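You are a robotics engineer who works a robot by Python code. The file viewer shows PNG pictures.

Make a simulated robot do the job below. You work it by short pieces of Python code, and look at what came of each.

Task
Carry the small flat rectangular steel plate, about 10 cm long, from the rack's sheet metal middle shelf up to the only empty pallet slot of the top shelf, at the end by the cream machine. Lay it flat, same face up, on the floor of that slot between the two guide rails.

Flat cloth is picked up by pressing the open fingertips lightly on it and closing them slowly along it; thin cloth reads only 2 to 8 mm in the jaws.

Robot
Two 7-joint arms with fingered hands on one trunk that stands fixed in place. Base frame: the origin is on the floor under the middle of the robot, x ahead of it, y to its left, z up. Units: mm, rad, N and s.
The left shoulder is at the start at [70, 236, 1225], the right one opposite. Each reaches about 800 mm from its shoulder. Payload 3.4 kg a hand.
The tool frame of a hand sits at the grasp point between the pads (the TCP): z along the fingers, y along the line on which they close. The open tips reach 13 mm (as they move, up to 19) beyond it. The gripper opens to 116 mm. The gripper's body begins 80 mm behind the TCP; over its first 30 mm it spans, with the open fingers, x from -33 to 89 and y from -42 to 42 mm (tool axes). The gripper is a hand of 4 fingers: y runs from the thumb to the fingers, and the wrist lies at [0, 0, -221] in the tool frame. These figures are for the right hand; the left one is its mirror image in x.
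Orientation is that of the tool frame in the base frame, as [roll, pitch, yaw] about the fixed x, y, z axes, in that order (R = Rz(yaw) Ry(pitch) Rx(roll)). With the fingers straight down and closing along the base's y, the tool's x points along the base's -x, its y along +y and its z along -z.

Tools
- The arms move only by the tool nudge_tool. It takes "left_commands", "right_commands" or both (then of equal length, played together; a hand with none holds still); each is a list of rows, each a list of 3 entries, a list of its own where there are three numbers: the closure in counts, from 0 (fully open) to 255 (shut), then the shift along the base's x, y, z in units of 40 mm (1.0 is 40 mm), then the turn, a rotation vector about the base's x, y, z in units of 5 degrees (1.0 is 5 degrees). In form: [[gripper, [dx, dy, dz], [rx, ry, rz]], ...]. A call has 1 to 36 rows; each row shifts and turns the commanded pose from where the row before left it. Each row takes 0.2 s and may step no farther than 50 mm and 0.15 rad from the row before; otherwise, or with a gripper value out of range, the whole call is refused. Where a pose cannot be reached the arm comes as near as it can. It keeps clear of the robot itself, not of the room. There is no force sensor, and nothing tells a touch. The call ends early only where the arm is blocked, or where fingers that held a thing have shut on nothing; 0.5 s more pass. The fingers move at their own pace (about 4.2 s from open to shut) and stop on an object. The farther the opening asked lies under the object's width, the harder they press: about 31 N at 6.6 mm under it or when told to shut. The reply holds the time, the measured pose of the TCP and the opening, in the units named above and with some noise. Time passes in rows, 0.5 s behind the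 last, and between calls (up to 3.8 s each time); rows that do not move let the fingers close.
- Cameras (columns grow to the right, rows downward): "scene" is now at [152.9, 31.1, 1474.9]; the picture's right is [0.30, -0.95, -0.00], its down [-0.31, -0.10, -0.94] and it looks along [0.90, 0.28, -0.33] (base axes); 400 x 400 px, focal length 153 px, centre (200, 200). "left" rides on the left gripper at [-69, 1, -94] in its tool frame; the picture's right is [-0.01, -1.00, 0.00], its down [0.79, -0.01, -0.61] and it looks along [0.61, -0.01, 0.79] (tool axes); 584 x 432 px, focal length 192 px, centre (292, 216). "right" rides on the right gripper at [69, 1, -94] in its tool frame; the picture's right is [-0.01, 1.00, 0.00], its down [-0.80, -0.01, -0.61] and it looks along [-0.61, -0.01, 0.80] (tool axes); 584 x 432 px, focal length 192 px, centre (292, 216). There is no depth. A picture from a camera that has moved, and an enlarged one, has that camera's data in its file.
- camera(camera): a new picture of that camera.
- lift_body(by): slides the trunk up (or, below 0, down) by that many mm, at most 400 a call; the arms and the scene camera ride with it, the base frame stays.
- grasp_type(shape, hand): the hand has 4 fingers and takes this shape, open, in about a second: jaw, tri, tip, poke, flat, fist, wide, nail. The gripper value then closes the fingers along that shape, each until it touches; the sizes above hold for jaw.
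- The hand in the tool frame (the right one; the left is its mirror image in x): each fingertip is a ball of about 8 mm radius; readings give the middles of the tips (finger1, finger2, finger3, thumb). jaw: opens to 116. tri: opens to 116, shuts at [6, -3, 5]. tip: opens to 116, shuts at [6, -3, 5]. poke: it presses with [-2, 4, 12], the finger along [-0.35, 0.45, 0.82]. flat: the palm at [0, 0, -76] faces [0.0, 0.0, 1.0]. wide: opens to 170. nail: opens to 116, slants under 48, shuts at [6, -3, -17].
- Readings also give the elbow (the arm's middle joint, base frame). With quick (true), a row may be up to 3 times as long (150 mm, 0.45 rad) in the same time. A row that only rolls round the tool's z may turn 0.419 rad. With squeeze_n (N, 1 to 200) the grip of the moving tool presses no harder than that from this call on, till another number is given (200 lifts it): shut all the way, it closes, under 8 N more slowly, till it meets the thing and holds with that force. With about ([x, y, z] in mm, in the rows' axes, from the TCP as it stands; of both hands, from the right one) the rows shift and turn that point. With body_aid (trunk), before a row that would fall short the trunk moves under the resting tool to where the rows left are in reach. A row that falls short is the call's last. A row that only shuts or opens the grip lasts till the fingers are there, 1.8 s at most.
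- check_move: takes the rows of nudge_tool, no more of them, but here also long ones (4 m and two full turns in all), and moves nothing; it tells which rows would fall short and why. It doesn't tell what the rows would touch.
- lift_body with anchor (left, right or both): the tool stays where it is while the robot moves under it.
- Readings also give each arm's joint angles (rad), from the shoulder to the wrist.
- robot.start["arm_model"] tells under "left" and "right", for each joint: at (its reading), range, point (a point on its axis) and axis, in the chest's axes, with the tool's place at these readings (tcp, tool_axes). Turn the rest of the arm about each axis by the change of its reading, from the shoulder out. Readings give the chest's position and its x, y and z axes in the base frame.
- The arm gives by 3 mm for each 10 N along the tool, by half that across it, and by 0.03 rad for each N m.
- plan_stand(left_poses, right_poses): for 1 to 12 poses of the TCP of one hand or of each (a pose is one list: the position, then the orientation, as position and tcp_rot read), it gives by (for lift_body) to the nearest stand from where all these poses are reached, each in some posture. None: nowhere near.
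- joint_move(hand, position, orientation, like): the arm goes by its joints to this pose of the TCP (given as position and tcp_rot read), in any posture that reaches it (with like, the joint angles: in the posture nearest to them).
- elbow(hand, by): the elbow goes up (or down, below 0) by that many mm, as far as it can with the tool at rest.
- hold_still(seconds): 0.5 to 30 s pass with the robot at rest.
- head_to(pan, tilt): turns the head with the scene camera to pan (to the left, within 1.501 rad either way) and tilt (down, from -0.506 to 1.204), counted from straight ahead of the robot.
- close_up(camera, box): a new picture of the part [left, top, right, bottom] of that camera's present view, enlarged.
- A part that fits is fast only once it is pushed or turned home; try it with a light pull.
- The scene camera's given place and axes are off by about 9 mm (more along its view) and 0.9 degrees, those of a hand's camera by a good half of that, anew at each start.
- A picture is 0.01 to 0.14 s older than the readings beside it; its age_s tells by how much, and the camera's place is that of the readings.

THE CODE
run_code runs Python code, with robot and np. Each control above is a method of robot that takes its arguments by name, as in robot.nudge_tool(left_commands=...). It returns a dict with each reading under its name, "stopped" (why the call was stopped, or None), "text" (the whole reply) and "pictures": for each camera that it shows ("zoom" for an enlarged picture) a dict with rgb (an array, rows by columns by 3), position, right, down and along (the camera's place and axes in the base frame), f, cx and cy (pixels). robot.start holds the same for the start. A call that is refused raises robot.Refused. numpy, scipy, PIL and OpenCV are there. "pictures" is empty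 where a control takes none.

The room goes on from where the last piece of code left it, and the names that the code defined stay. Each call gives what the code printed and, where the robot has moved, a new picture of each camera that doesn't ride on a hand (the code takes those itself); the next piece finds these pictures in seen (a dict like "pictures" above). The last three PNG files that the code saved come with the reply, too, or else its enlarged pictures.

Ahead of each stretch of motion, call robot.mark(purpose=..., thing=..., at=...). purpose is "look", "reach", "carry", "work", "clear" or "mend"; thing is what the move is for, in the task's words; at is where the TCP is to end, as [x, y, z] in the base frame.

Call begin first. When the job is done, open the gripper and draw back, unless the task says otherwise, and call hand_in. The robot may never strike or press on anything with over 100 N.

Request:
begin()

```text
The code runs in /workdir/runs/start0.
t: 0.0
left_position: [402.8, 236.2, 1392.2]
left_tcp_rot: [-3.14, 0.0, -3.142]
left_opening: 115.9
left_shape: jaw
left_fingertips: [[-19.2, 65.9, 5.1], [19.3, 66.2, 4.8], [19.0, -65.8, 4.9], [-18.7, -66.0, 4.8]]
left_joint angles: [2.878, 0.457, -2.386, 1.178, -0.571, 2.011, -1.114]
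left_elbow: [156.5, 340.1, 1464.0]
right_position: [308.6, -236.5, 1276.8]
right_tcp_rot: [3.14, 0.002, 3.141]
right_opening: 115.7
right_shape: jaw
right_fingertips: [[19.6, 66.2, 4.6], [-18.6, 65.3, 4.2], [-19.3, -66.1, 5.0], [19.6, -67.0, 5.1]]
right_joint angles: [0.182, 2.443, 0.478, 1.995, -0.503, 1.67, 2.203]
right_elbow: [55.2, -401.6, 1443.0]
trunk travel left (down, up): [-731.0, 209.0]
chest position: [3.3, 0.5, 1225.3]
chest axes: [[1.0, 0.0, -0.0016], [0.0, 1.0, 0.0002], [0.0016, -0.0002, 1.0]]
head pan, tilt: [0.302, 0.333]
at 0 s; pictures: scene
```

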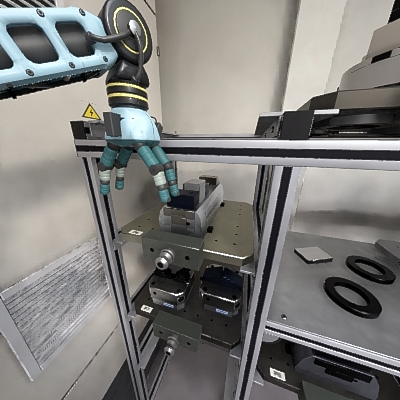

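```python
from PIL import Image
import json
print({k:v for k,v in robot.start.items() if k not in ('pictures','text')})
def save(p,name,scale=1):
    im=Image.fromarray(np.asarray(p['rgb']).astype(np.uint8))
    if scale!=1: im=im.resize((int(im.width*scale),int(im.height*scale)),Image.LANCZOS)
    im.save(name)
def info(p): return {k:v for k,v in p.items() if k!='rgb'}
S0=robot.camera(camera='scene')['pictures']['scene'];print(info(S0))
r=robot.close_up(camera='scene',box=[0,0,400,400]); print(r['text']); Z=r['pictures']['zoom']; print(Z['rgb'].shape,info(Z))
save(Z,'z.png')
L0=robot.camera(camera='left')['pictures']['left'];save(L0,'l.png',1.5)
R0=robot.camera(camera='right')['pictures']['right'];save(R0,'r.png',1.5)
```

```text
{'stopped': None, 't': 0.0, 'left_position': [402.8, 236.2, 1392.2], 'left_tcp_rot': [-3.14, 0.0, -3.142], 'left_opening': 115.9, 'left_shape': 'jaw', 'left_fingertips': [[-19.2, 65.9, 5.1], [19.3, 66.2, 4.8], [19.0, -65.8, 4.9], [-18.7, -66.0, 4.8]], 'left_joint angles': [2.878, 0.457, -2.386, 1.178, -0.571, 2.011, -1.114], 'left_elbow': [156.5, 340.1, 1464.0], 'right_position': [308.6, -236.5, 1276.8], 'right_tcp_rot': [3.14, 0.002, 3.141], 'right_opening': 115.7, 'right_shape': 'jaw', 'right_fingertips': [[19.6, 66.2, 4.6], [-18.6, 65.3, 4.2], [-19.3, -66.1, 5.0], [19.6, -67.0, 5.1]], 'right_joint angles': [0.182, 2.443, 0.478, 1.995, -0.503, 1.67, 2.203], 'right_elbow': [55.2, -401.6, 1443.0], 'trunk travel left (down, up)': [-731.0, 209.0], 'chest position': [3.3, 0.5, 1225.3], 'chest axes': [[1.0, 0.0, -0.0016], [0.0, 1.0, 0.0002], [0.0016, -0.0002, 1.0]], 'head pan, tilt': [0.302, 0.333], 'arm_model': {'left': {'at': [2.87752, 0.4564, -2.38604, 1.17757, -0.57072, 2.0101, -1.11335], 'range': [[-1.15192, 2.96706], [-0.40143, 2.56563], [-2.56563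, 2.56563], [0.03491, 2.51327], [-2.86234, 2.86234], [-2.00713, 2.00713], [-3.00197, 3.00197]], 'point': [[68.1, 169.4, 0.2], [68.1, 236.3, 0.2], [87.2, 272.5, 71.3], [154.2, 339.2, 240.2], [230.5, 318.8, 303.5], [397.9, 236.4, 391.7], [398.0, 236.3, 336.7]], 'axis': [[0.0, -1.0, 0.0002], [-0.9657, 0.0, 0.2595], [-0.2329, -0.4409, -0.8668], [0.579, 0.6533, -0.4879], [-0.811, 0.3996, -0.4273], [0.4417, 0.8972, 0.0007], [-0.0023, 0.0004, 1.0]], 'slides': [False, False, False, False, False, False, False], 'tcp': [398.4, 236.3, 170.3], 'tool_axes': [[-1.0, 0.0, -0.0023], [0.0, 1.0, -0.0004], [0.0023, -0.0004, -1.0]]}, 'right': {'at': [0.18186, 2.44311, 0.47857, 1.99561, -0.50196, 1.66941, 2.20348], 'range': [[-1.15192, 2.96706], [-0.40143, 2.56563], [-2.56563, 2.56563], [0.03491, 2.51327], [-2.86234, 2.86234], [-2.00713, 2.00713], [-3.00197, 3.00197]], 'point': [[68.1, -169.0, 0.2], [68.1, -235.9, 0.2], [56.6, -288.6, 62.0], [53.3, -401.6, 219.2], [137.4, -357.3, 254.2], [303.3, -236.3, 275.3], [303.5, -236.2, 220.3]], 'axis': [[0.0, -1.0, 0.0002], [-0.9832, 0.0, -0.1824], [-0.1396, -0.6429, 0.7531], [-0.5569, 0.6799, 0.4772], [0.8036, 0.5863, 0.1024], [-0.5893, 0.8079, -0.0017], [0.0042, 0.001, -1.0]], 'slides': [False, False, False, False, False, False, False], 'tcp': [304.2, -236.1, 53.9], 'tool_axes': [[-1.0, 0.0025, -0.0042], [0.0025, 1.0, 0.001], [0.0042, 0.001, -1.0]]}}}
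{'position': array([ 152.9,   31.1, 1474.9]), 'right': array([ 2.978e-01, -9.546e-01, -6.000e-04]), 'down': array([-0.3135, -0.0972, -0.9446]), 'along': array([ 0.9017,  0.2815, -0.3282]), 'f': 153.2, 'cx': 200.0, 'cy': 200.0, 'age_s': 0.025}
1.00 times; it has an f, cx and cy of its own
(400, 400, 3) {'position': array([ 152.9,   31.1, 1474.9]), 'right': array([ 2.978e-01, -9.546e-01, -6.000e-04]), 'down': array([-0.3135, -0.0972, -0.9446]), 'along': array([ 0.9017,  0.2815, -0.3282]), 'f': 153.2, 'cx': 200.0, 'cy': 200.0, 'age_s': 0.025}
at 0 s; pictures: z.png, l.png, r.png
```

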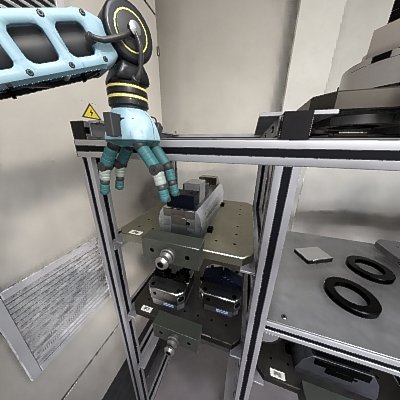

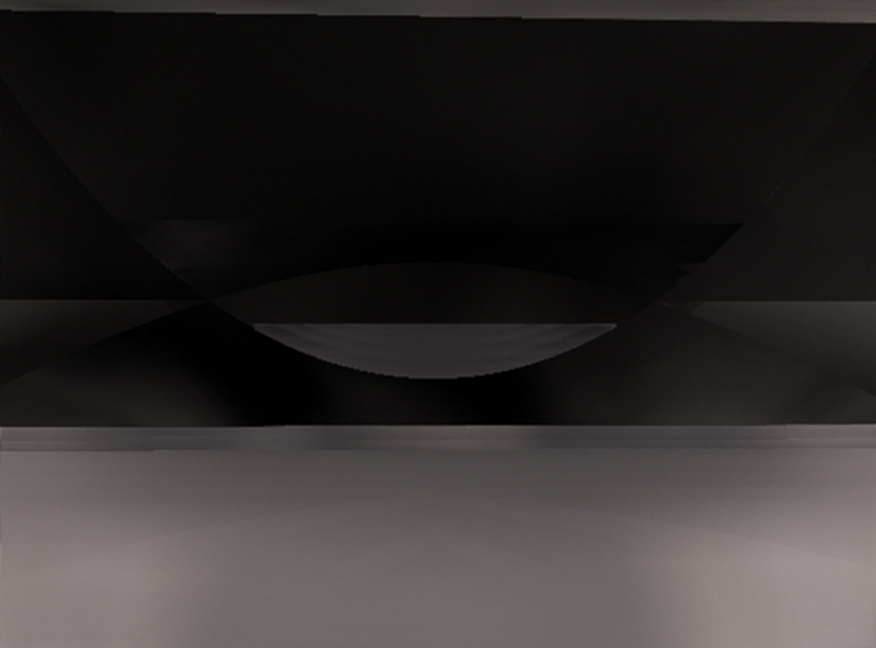

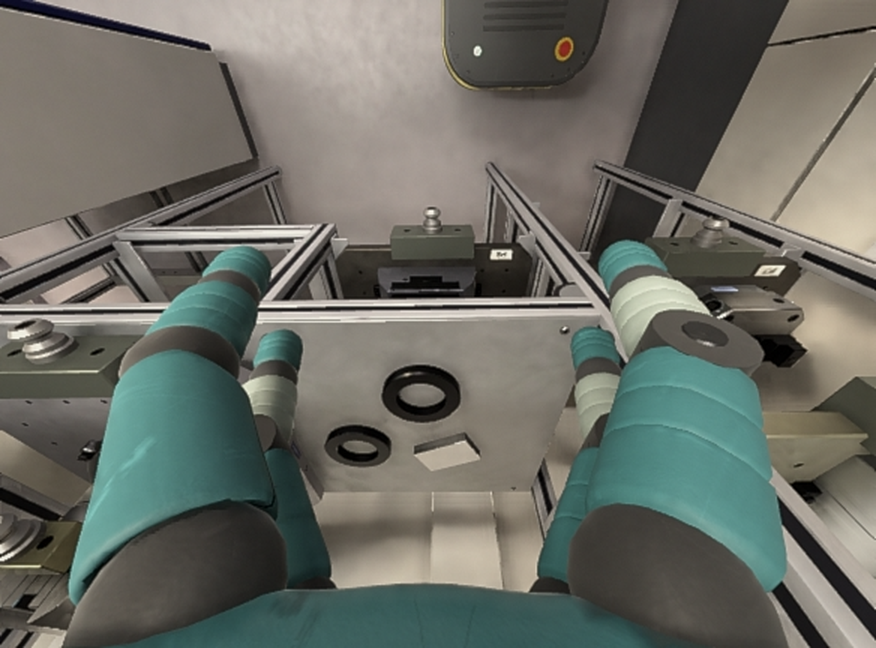

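```python
def zoom(cam,box,name=None,scale=1):
    r=robot.close_up(camera=cam,box=box); Z=r['pictures']['zoom']
    if name: save(Z,name,scale)
    return Z
Z1=zoom('scene',[280,220,350,290],'a.png',2)
Z2=zoom('right',[260,270,340,330],'b.png',1.5)
Z3=zoom('scene',[50,50,350,350],'c.png',2.5)
for z in (Z1,Z2,Z3,L0,R0): print(z['rgb'].shape,info(z))
```

```text
(400, 400, 3) {'position': array([ 152.9,   31.1, 1474.9]), 'right': array([ 2.978e-01, -9.546e-01, -6.000e-04]), 'down': array([-0.3135, -0.0972, -0.9446]), 'along': array([ 0.9017,  0.2815, -0.3282]), 'f': 875.5, 'cx': -457.1, 'cy': -114.3, 'age_s': 0.025}
(432, 584, 3) {'position': array([ 239.5, -235.1, 1372.6]), 'right': array([0.0127, 0.9999, 0.002 ]), 'down': array([ 0.7942, -0.0113,  0.6075]), 'along': array([ 0.6074, -0.0062, -0.7943]), 'f': 1386.3, 'cx': 234.4, 'cy': -388.8, 'age_s': 0.027}
(400, 400, 3) {'position': array([ 152.9,   31.1, 1474.9]), 'right': array([ 2.978e-01, -9.546e-01, -6.000e-04]), 'down': array([-0.3135, -0.0972, -0.9446]), 'along': array([ 0.9017,  0.2815, -0.3282]), 'f': 204.3, 'cx': 200.0, 'cy': 200.0, 'age_s': 0.025}
(432, 584, 3) {'position': array([ 471.6,  237.4, 1489. ]), 'right': array([ 9.2e-03, -1.0e+00, -2.0e-04]), 'down': array([-0.795 , -0.0075,  0.6064]), 'along': array([-0.6064, -0.0053, -0.7951]), 'f': 192.5, 'cx': 292.0, 'cy': 216.0, 'age_s': 0.034}
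(432, 584, 3) {'position': array([ 239.5, -235.1, 1372.6]), 'right': array([0.0127, 0.9999, 0.002 ]), 'down': array([ 0.7942, -0.0113,  0.6075]), 'along': array([ 0.6074, -0.0062, -0.7943]), 'f': 192.5, 'cx': 292.0, 'cy': 216.0, 'age_s': 0.027}
at 0 s; pictures: a.png, b.png, c.png
```

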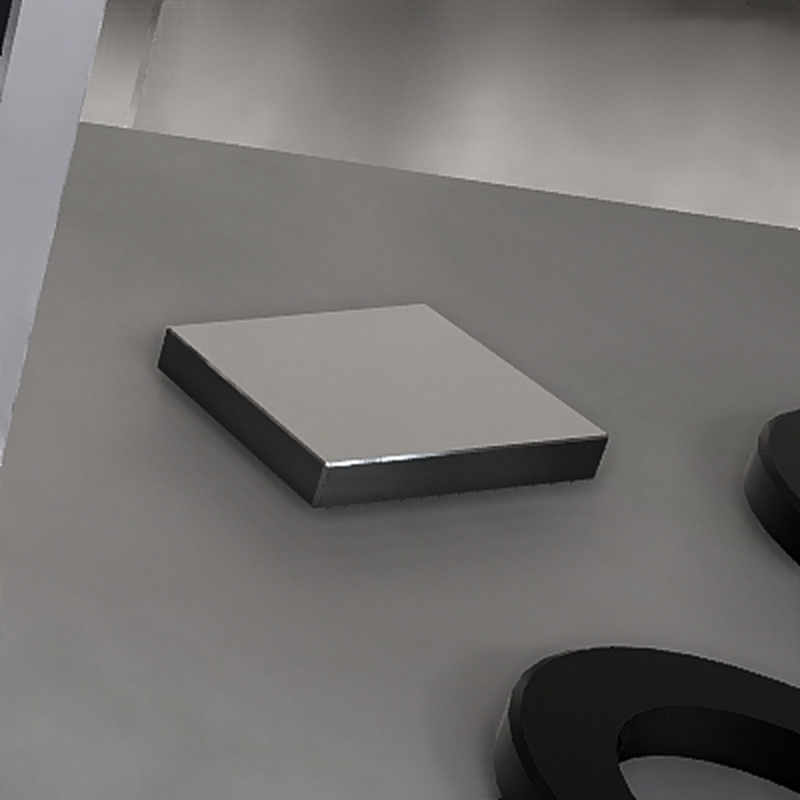

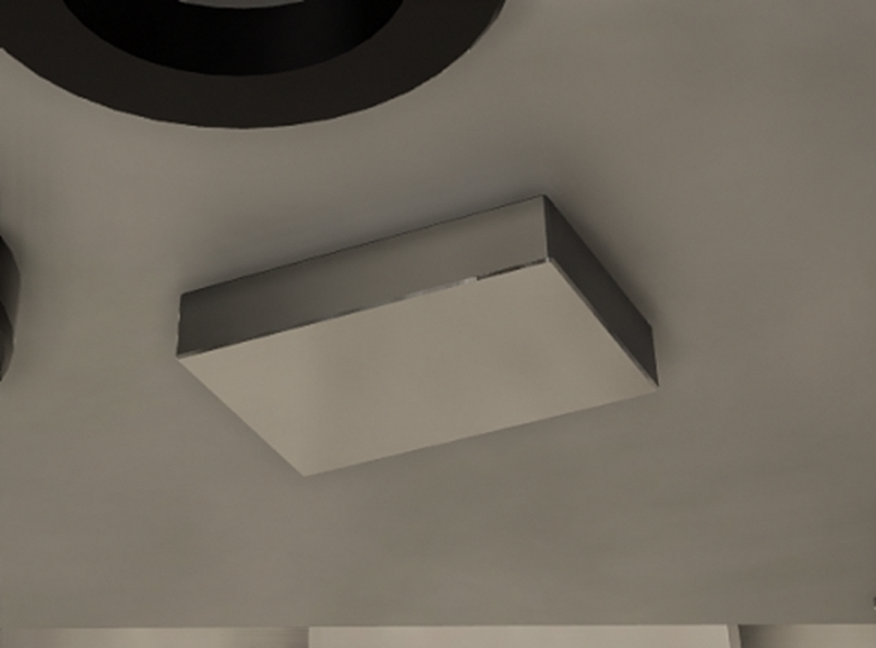

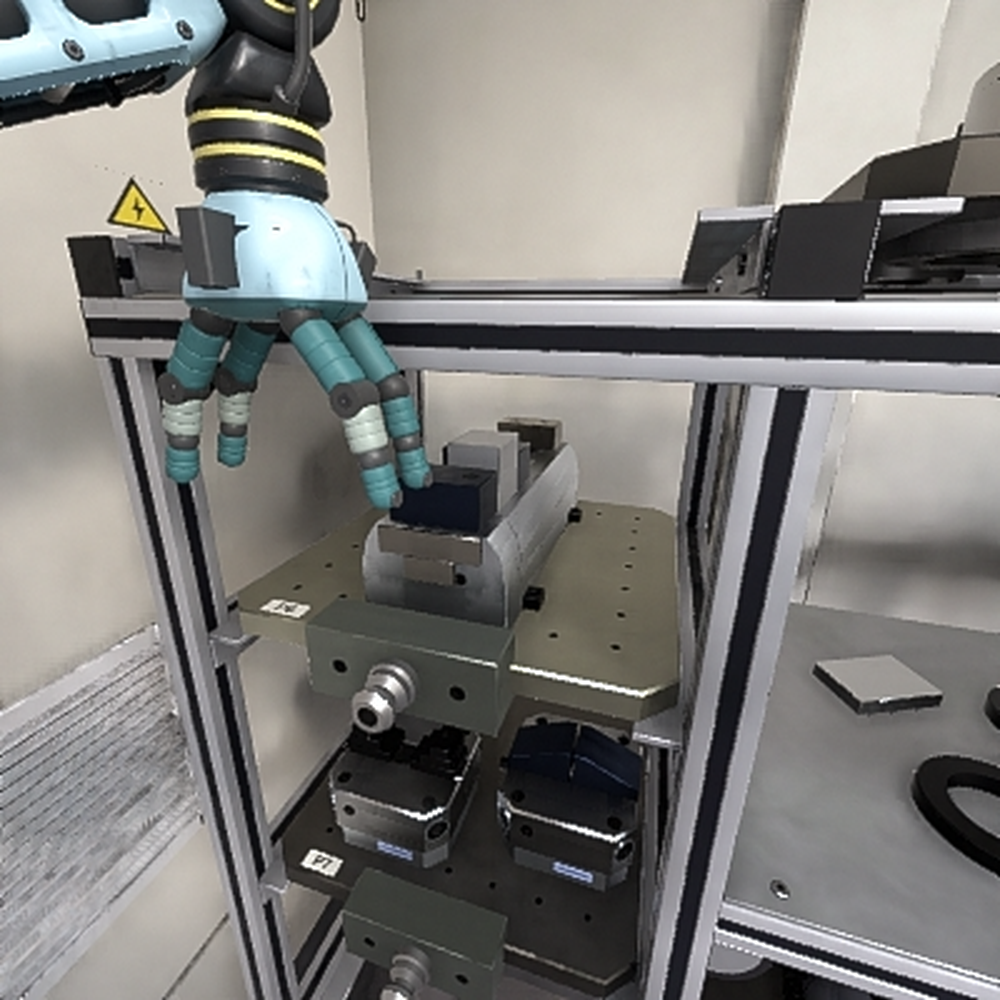

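```python
def ray(P,u,v,s=1):
    d=np.array(P['along'])+np.array(P['right'])*(u/s-P['cx'])/P['f']+np.array(P['down'])*(v/s-P['cy'])/P['f']
    return np.array(P['position'],float),d/np.linalg.norm(d)
def tri(*rays):
    A=np.zeros((3,3));b=np.zeros(3)
    for o,d in rays:
        M=np.eye(3)-np.outer(d,d);A+=M;b+=M@o
    p=np.linalg.solve(A,b)
    return p,[np.linalg.norm(np.cross(p-o,d)) for o,d in rays]
def hit(r,ax,val):
    o,d=r;return o+d*(val-o[ax])/d[ax]
def proj(P,X,s=1):
    d=np.array(X,float)-P['position'];z=d@P['along']
    return np.array([P['cx']+P['f']*(d@P['right'])/z,P['cy']+P['f']*(d@P['down'])/z])*s
np.set_printoptions(precision=1,suppress=True)
a={'A':(168,328),'B':(427,304),'C':(608,436),'D':(326,462),'d':(314,506),'c':(594,478),'a':(158,367)}
b={'A':(659,386),'B':(304,476),'C':(177,357),'D':(549,259),'d':(544,195),'c':(182,294),'a':(651,326)}
pts={}
for k in a:
    pts[k],e=tri(ray(Z1,*a[k],2),ray(Z2,*b[k],1.5));print(k,pts[k],np.array(e))
for p,q in ['AB','BC','CD','DA','Dd','Cc','Aa']: print(p,q,np.linalg.norm(pts[p]-pts[q]))
print('screw',tri(ray(Z3,780,889,2.5),ray(R0,565,330,1.5)))
Z4=zoom('scene',[60,90,180,210],'a.png',2.5)
Z5=zoom('scene',[160,70,320,230],'b.png',2.5)
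Z6=zoom('scene',[240,0,400,160],'c.png',2.5)
```

```text
A [ 725.9 -166.3 1114.3] [4.2 4.2]
B [ 763.8 -252.1 1116.3] [4.6 4.6]
C [ 707.4 -280.3 1115. ] [5.1 5.1]
D [ 669.9 -195.1 1113.8] [4.6 4.6]
d [ 669.7 -195.  1097.9] [4.7 4.7]
c [ 707.1 -280.2 1099.5] [5.1 5.1]
a [ 726.6 -166.3 1098.6] [4.4 4.4]
A B 93.87707847782102
B C 63.07703149471397
C D 93.10428339176475
D A 62.92539746603694
D d 15.873568402603622
C c 15.477455017250675
A a 15.757489885574383
screw (array([ 456.1,  -83.6, 1097.1]), [np.float64(4.246920642201818), np.float64(4.246920642201663)])
at 0 s; pictures: a.png, b.png, c.png
```

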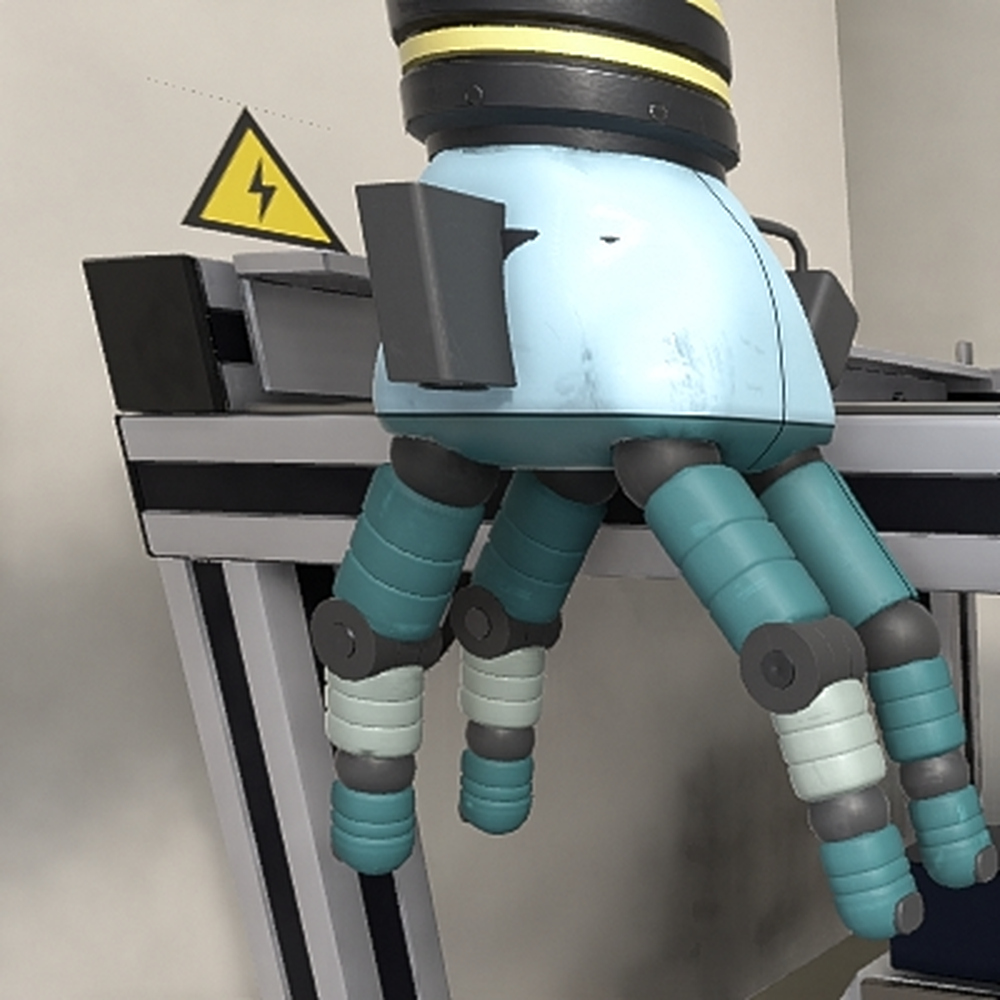

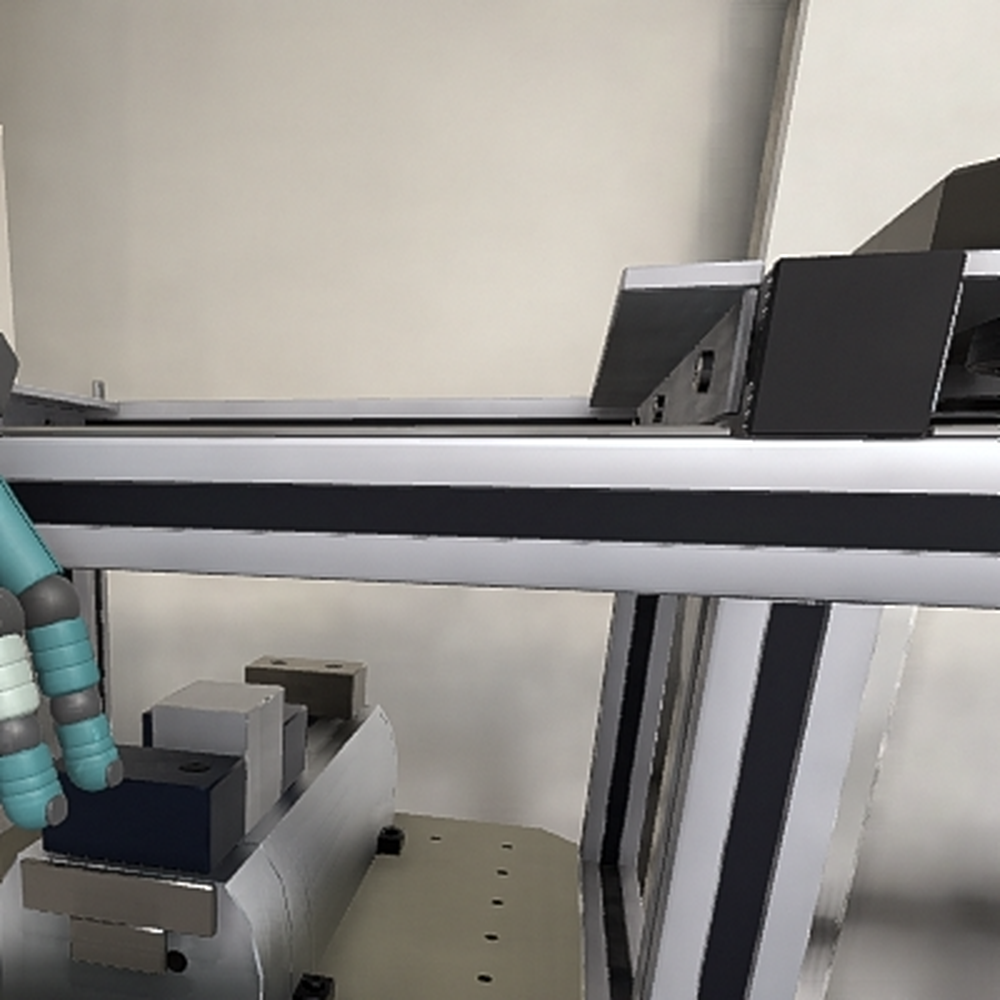

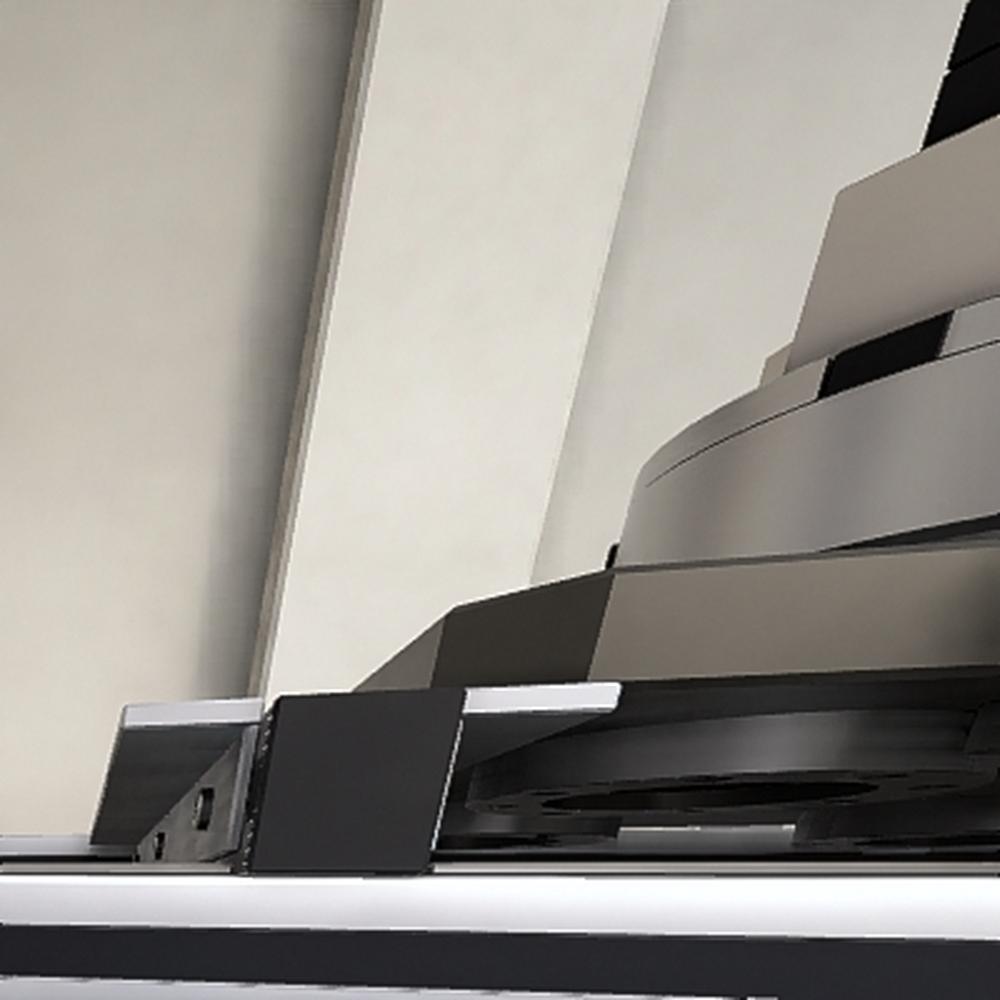

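```python
print(proj(Z4,[471.6,237.4,1489],2.5), proj(Z4,[402.8,236.2,1468],2.5))
from scipy.spatial.transform import Rotation as Rot
def RM(rpy): return Rot.from_euler('xyz',rpy).as_matrix()
st=robot.start
for t in st['left_fingertips']:
    X=np.array(st['left_position'])+RM(st['left_tcp_rot'])@np.array(t); print(X,proj(Z4,X,2.5))
for uv in [(300,322),(560,320),(400,309),(400,300),(325,492),(532,490),(421,365),(421,421),(383,393),(460,393),(358,425),(358,467),(325,446),(392,446)]:
    print(uv,hit(ray(R0,*uv,1.5),2,1098),hit(ray(R0,*uv,1.5),2,1112))
im=np.asarray(L0['rgb']).astype(float)
Image.fromarray((255*(im/255)**0.45).astype(np.uint8)).resize((876,648)).save('a.png')
Z7=zoom('right',[160,130,440,340],'b.png',2)
```

```text
[784.5 417.5] [623.7 506.2]
[ 422.   302.1 1387. ] [511.6 815.2]
[ 383.5  302.4 1387.3] [390.9 851.8]
[ 383.8  170.4 1387.4] [870.  901.6]
[ 421.5  170.2 1387.5] [949.6 854.3]
(300, 322) [ 444.2 -401.3 1098. ] [ 433.7 -392.9 1112. ]
(560, 320) [ 445.6  -92.5 1098. ] [ 435.1  -99.8 1112. ]
(400, 309) [ 427.1 -280.7 1098. ] [ 417.6 -278.4 1112. ]
(400, 300) [ 414.9 -279.6 1098. ] [ 405.9 -277.3 1112. ]
(325, 492) [ 901.4 -486.4 1098. ] [ 867.7 -473.5 1112. ]
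(532, 490) [ 899.5  -41.8 1098. ] [ 865.8  -51.7 1112. ]
(421, 365) [ 518.5 -261.  1098. ] [ 504.2 -259.6 1112. ]
(421, 421) [ 645.8 -267.1 1098. ] [ 625.1 -265.5 1112. ]
(383, 393) [ 575.5 -319.4 1098. ] [ 558.4 -315.1 1112. ]
(460, 393) [ 577.2 -206.6 1098. ] [ 560.  -208.1 1112. ]
(358, 425) [ 655.2 -370.5 1098. ] [ 634.  -363.6 1112. ]
(358, 467) [ 793.8 -395.7 1098. ] [ 765.6 -387.5 1112. ]
(325, 446) [ 717.9 -440.3 1098. ] [ 693.5 -429.8 1112. ]
(392, 446) [ 719.8 -322.  1098. ] [ 695.3 -317.6 1112. ]
at 0 s; pictures: a.png, b.png
```

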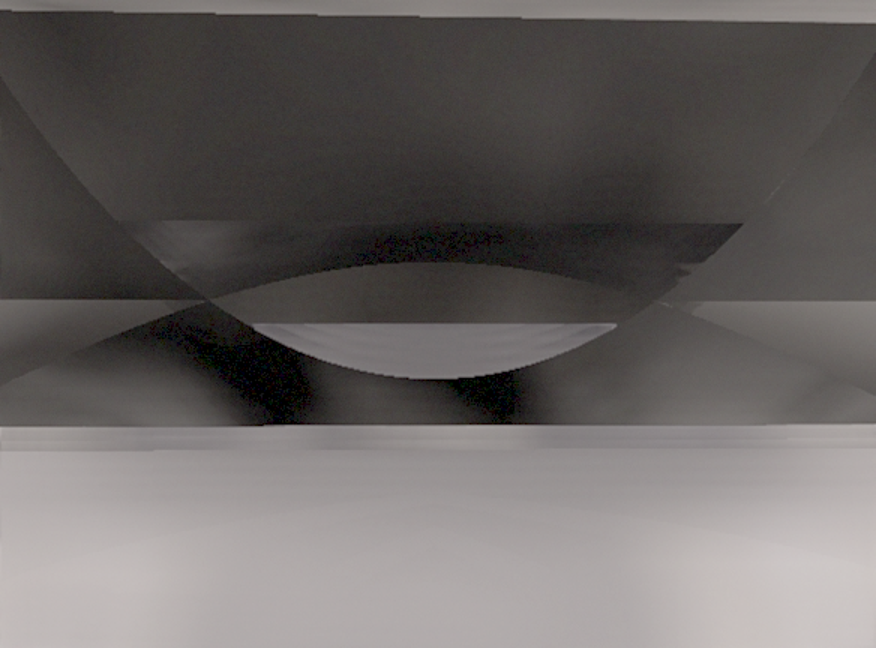

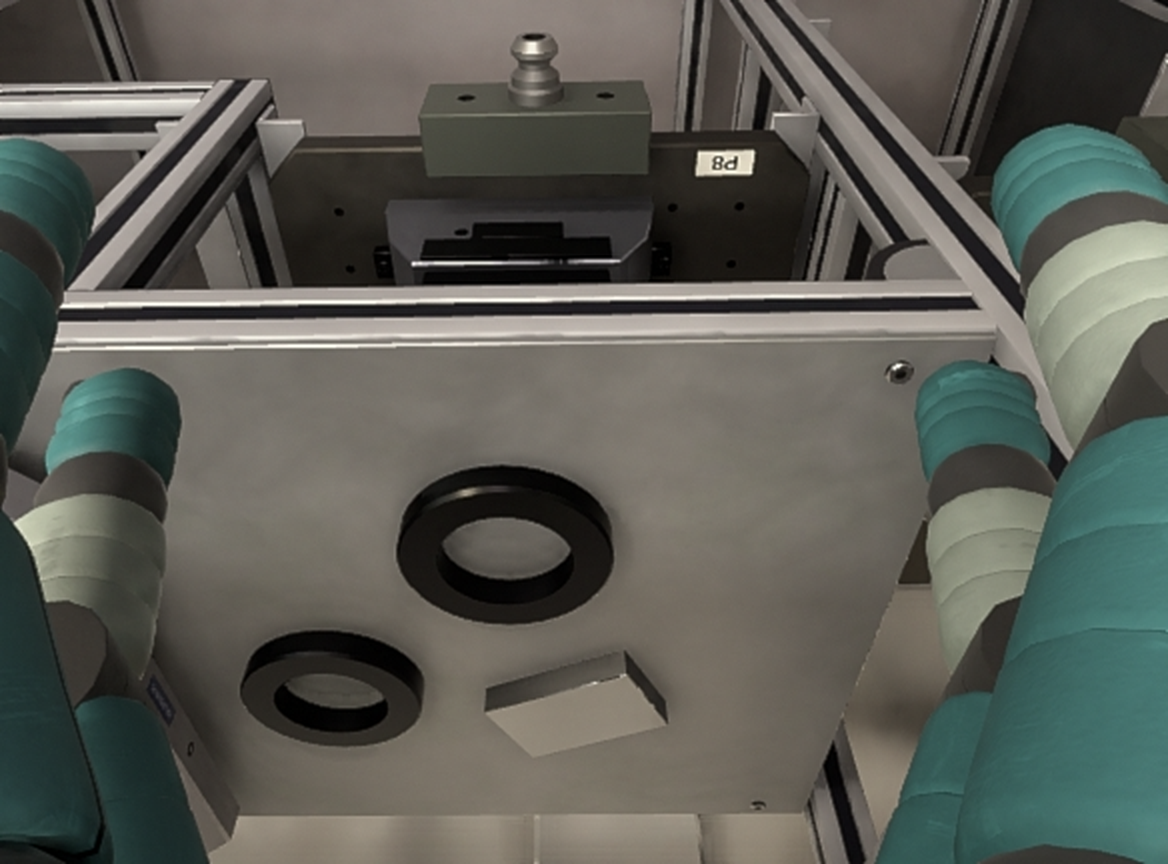

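```python
robot.mark(purpose='look',thing='steel plate on the middle shelf',at=[308.6,-236.5,1276.8])
r=robot.head_to(pan=-0.35,tilt=0.333)
print(r['text'])
RA=r
S1=robot.camera(camera='scene')['pictures']['scene'];print(info(S1))
Y1=zoom('scene',[140,0,400,260],'a.png',2.5)
Y2=zoom('scene',[140,190,350,400],'b.png',2.5)
```

```text
t: 1.4
left_position: [402.6, 236.2, 1392.3]
left_tcp_rot: [-3.14, -0.002, -3.142]
left_opening: 115.9
left_shape: jaw
left_fingertips: [[-19.2, 65.9, 5.1], [19.3, 66.2, 4.8], [19.0, -65.8, 4.9], [-18.7, -66.0, 4.8]]
left_joint angles: [2.878, 0.456, -2.386, 1.176, -0.571, 2.012, -1.114]
left_elbow: [158.4, 342.6, 1466.3]
right_position: [308.7, -236.3, 1276.6]
right_tcp_rot: [3.14, 0.0, 3.141]
right_opening: 115.7
right_shape: jaw
right_fingertips: [[19.6, 66.2, 4.6], [-18.6, 65.3, 4.2], [-19.3, -66.1, 5.0], [19.6, -67.0, 5.1]]
right_joint angles: [0.182, 2.443, 0.478, 1.995, -0.501, 1.669, 2.203]
right_elbow: [55.2, -401.6, 1443.0]
trunk travel left (down, up): [-731.0, 209.0]
chest position: [3.4, 0.5, 1225.3]
chest axes: [[1.0, 0.0, -0.0016], [0.0, 1.0, 0.0001], [0.0016, -0.0001, 1.0]]
head pan, tilt: [-0.349, 0.333]
{'position': array([ 151.3,  -36.3, 1474.9]), 'right': array([-0.3, -0.9,  0. ]), 'down': array([-0.3,  0.1, -0.9]), 'along': array([ 0.9, -0.3, -0.3]), 'f': 153.2, 'cx': 200.0, 'cy': 200.0, 'age_s': 0.027}
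at 1 s; pictures: scene, a.png, b.png
```

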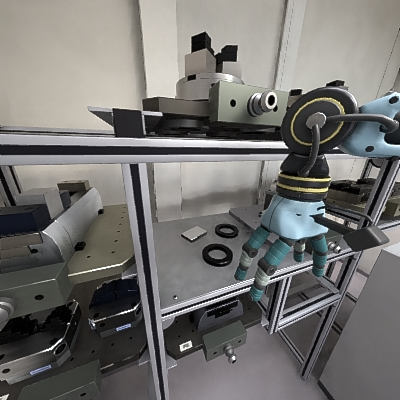

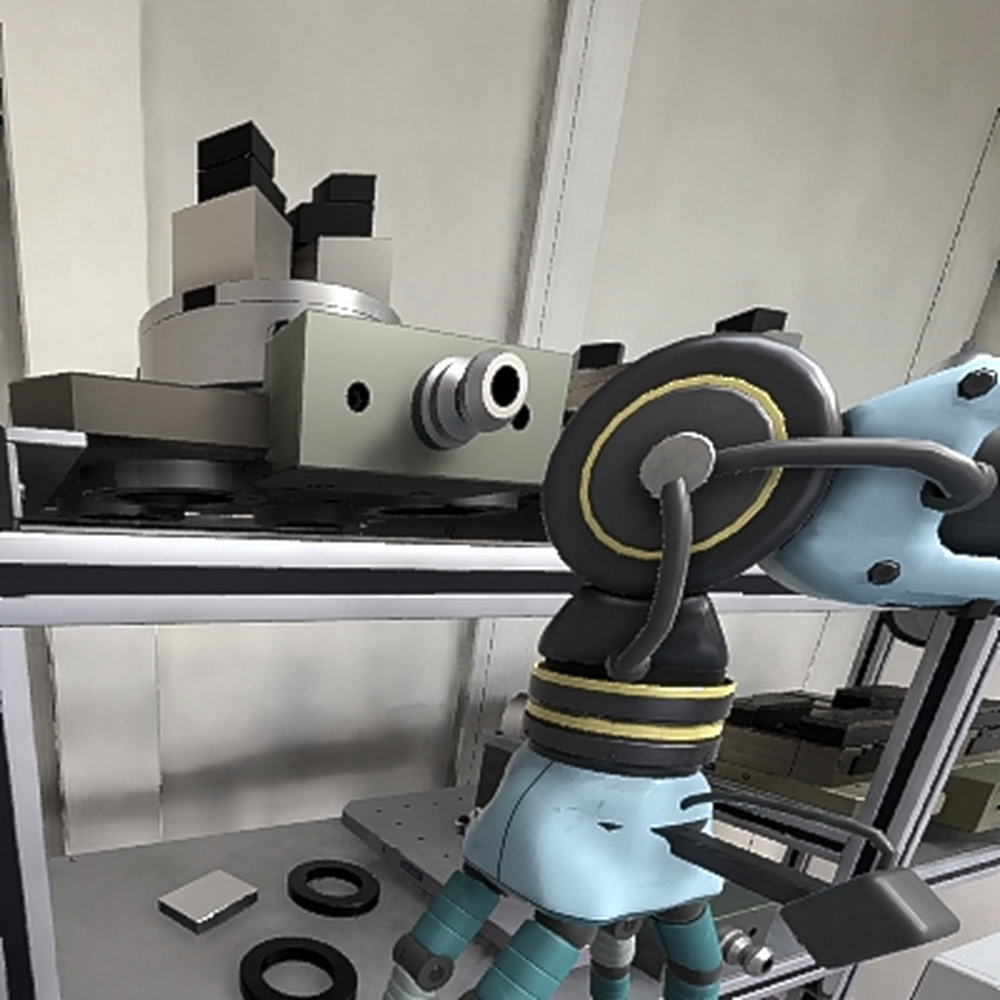

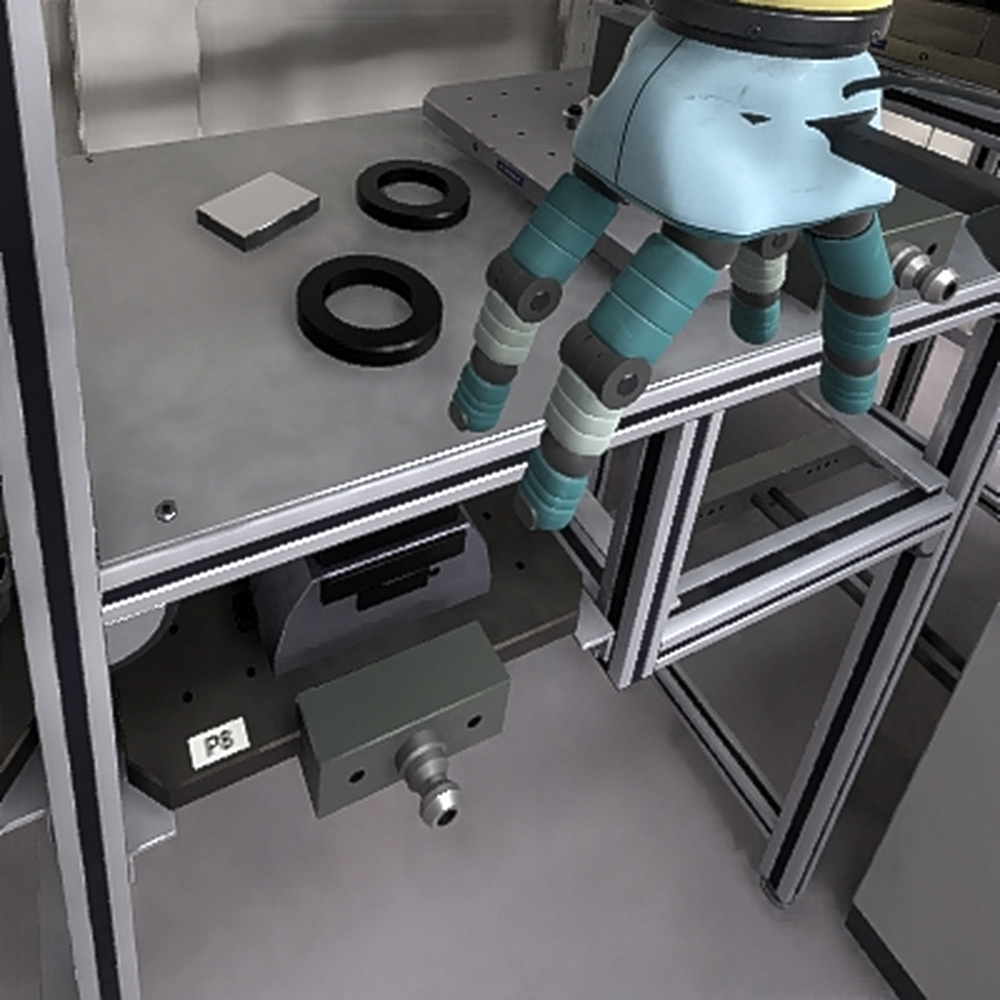

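```python
from PIL import ImageDraw
def tips(r,h): return [np.array(r[h+'_position'])+RM(r[h+'_tcp_rot'])@np.array(t) for t in r[h+'_fingertips']]
def draw(P,name,s,balls=(),segs=(),dots=()):
    im=Image.fromarray(np.asarray(P['rgb']).astype(np.uint8));im=im.resize((int(im.width*s),int(im.height*s)),Image.LANCZOS)
    d=ImageDraw.Draw(im)
    for X in balls:
        u=proj(P,X,s);rr=8*P['f']*s/((np.array(X)-P['position'])@P['along'])
        d.ellipse([u[0]-rr,u[1]-rr,u[0]+rr,u[1]+rr],outline='red');d.ellipse([u[0]-1,u[1]-1,u[0]+1,u[1]+1],fill='red')
    for X,Y in segs: d.line([*proj(P,X,s),*proj(P,Y,s)],fill='yellow')
    for X in dots:
        u=proj(P,X,s);d.ellipse([u[0]-2,u[1]-2,u[0]+2,u[1]+2],fill='red')
    im.save(name)
Y3=zoom('scene',[225,225,335,335]);draw(Y3,'a.png',2.5,tips(RA,'right'))
Y4=zoom('scene',[170,205,240,275],'b.png',2.5)
R1=robot.camera(camera='right')['pictures']['right'];draw(R1,'c.png',2,tips(RA,'right'))
for X in tips(RA,'right'): print(X,proj(Y3,X,2.5),proj(R1,X,2))
```

```text
[ 289.1 -170.1 1272.1] [242.8 576.7] [813.9 353.5]
[ 327.3 -171.  1272.5] [118.7 409.7] [772.9 456.2]
[ 328.  -302.4 1271.5] [624.4 257.5] [393.3 459.7]
[ 289.1 -303.3 1271.4] [801.7 378.4] [348.1 357.9]
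at 1 s; pictures: a.png, b.png, c.png
```

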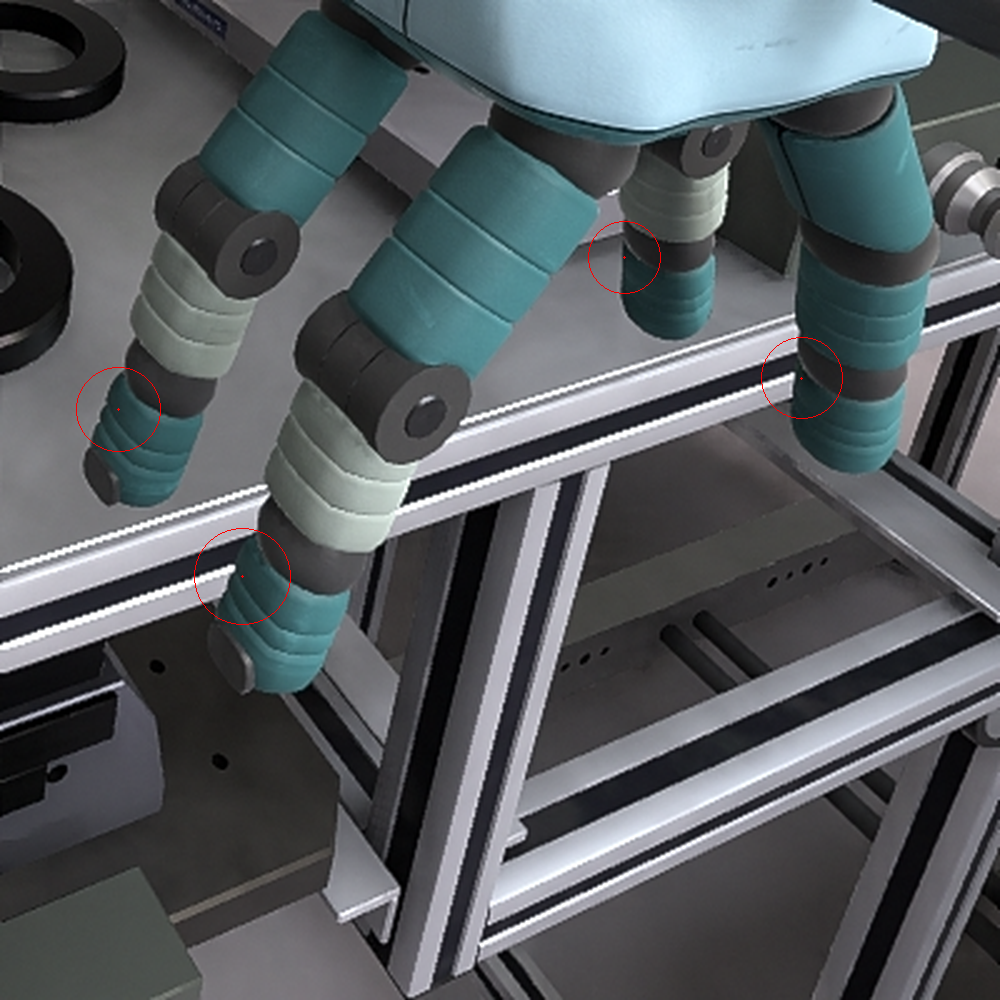

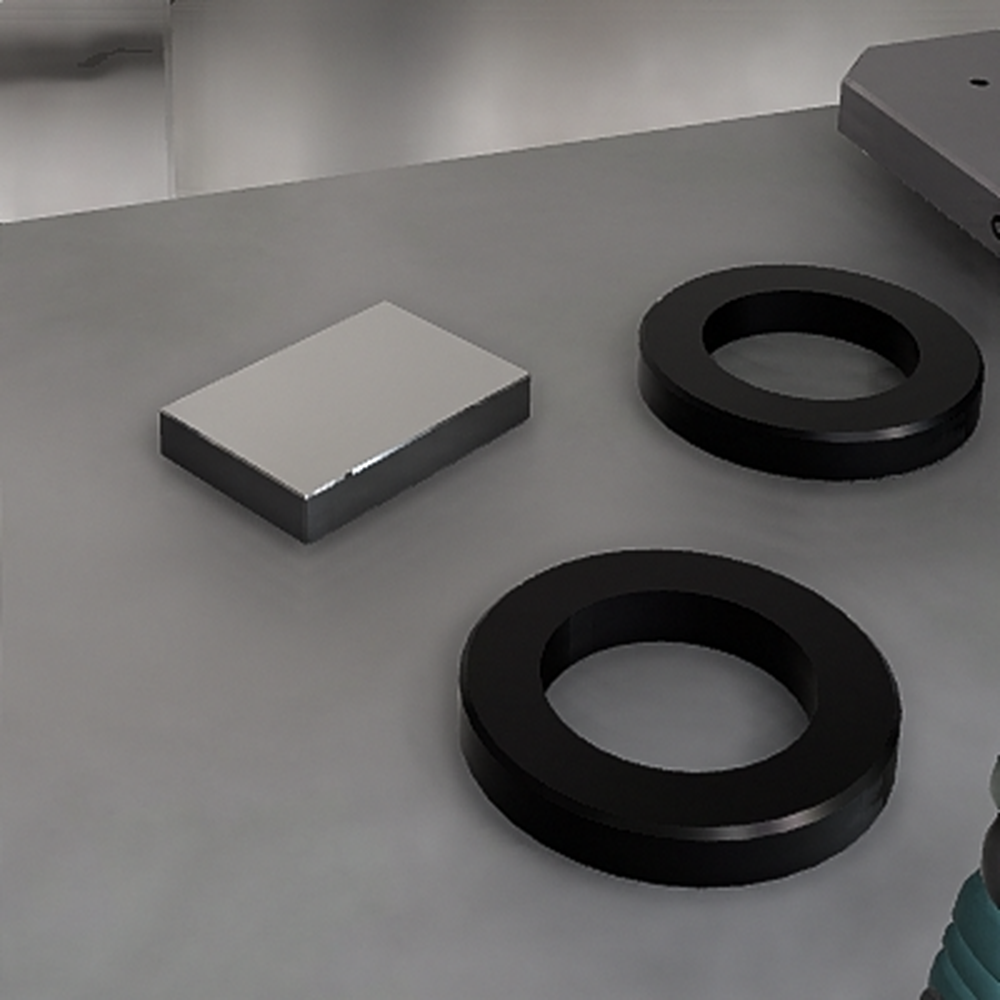

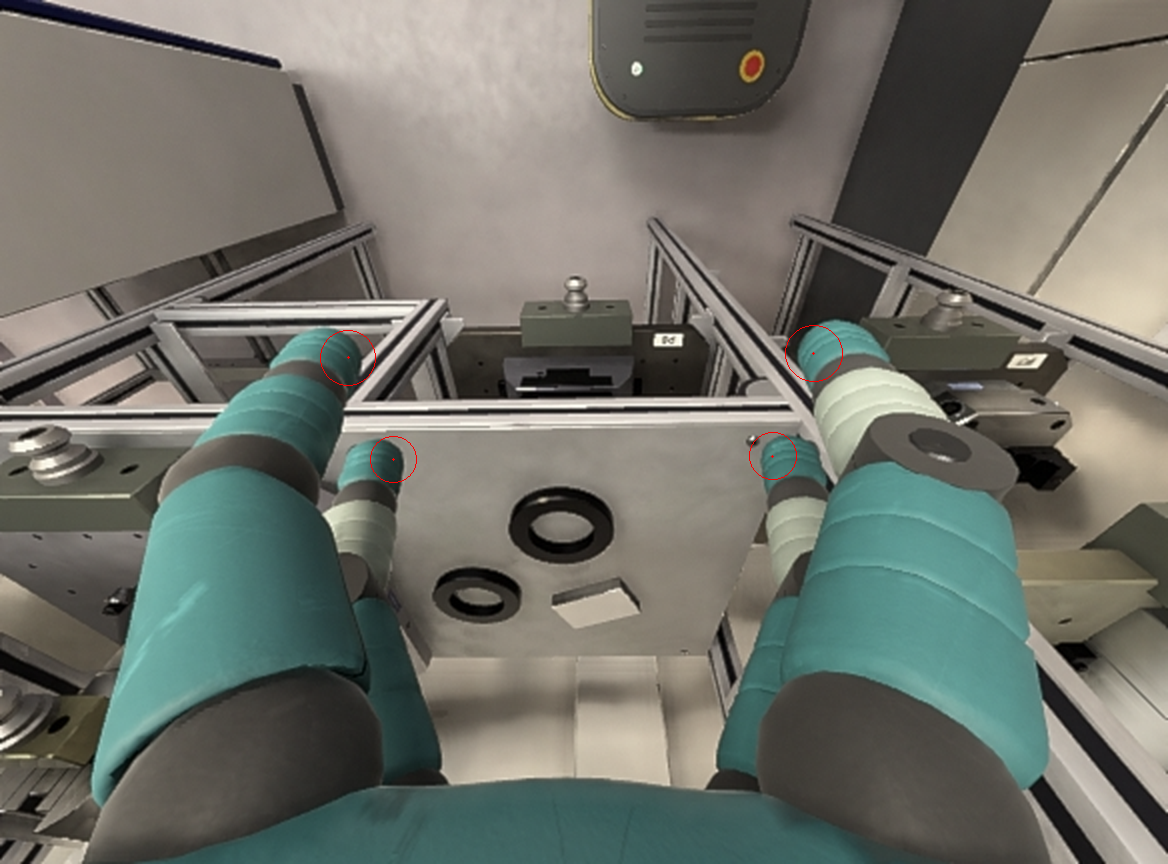

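```python
Y5=zoom('right',[110,150,250,254]);draw(Y5,'a.png',2,tips(RA,'right'))
Y6=zoom('right',[340,150,480,254]);draw(Y6,'b.png',2,tips(RA,'right'))
print(info(Y5),info(Y6))
```

```text
{'position': array([ 239.7, -235. , 1372.5]), 'right': array([0., 1., 0.]), 'down': array([ 0.8, -0. ,  0.6]), 'along': array([ 0.6, -0. , -0.8]), 'f': 799.8, 'cx': 757.2, 'cy': 274.2, 'age_s': 0.03} {'position': array([ 239.7, -235. , 1372.5]), 'right': array([0., 1., 0.]), 'down': array([ 0.8, -0. ,  0.6]), 'along': array([ 0.6, -0. , -0.8]), 'f': 799.8, 'cx': -198.2, 'cy': 274.2, 'age_s': 0.03}
at 1 s; pictures: a.png, b.png
```

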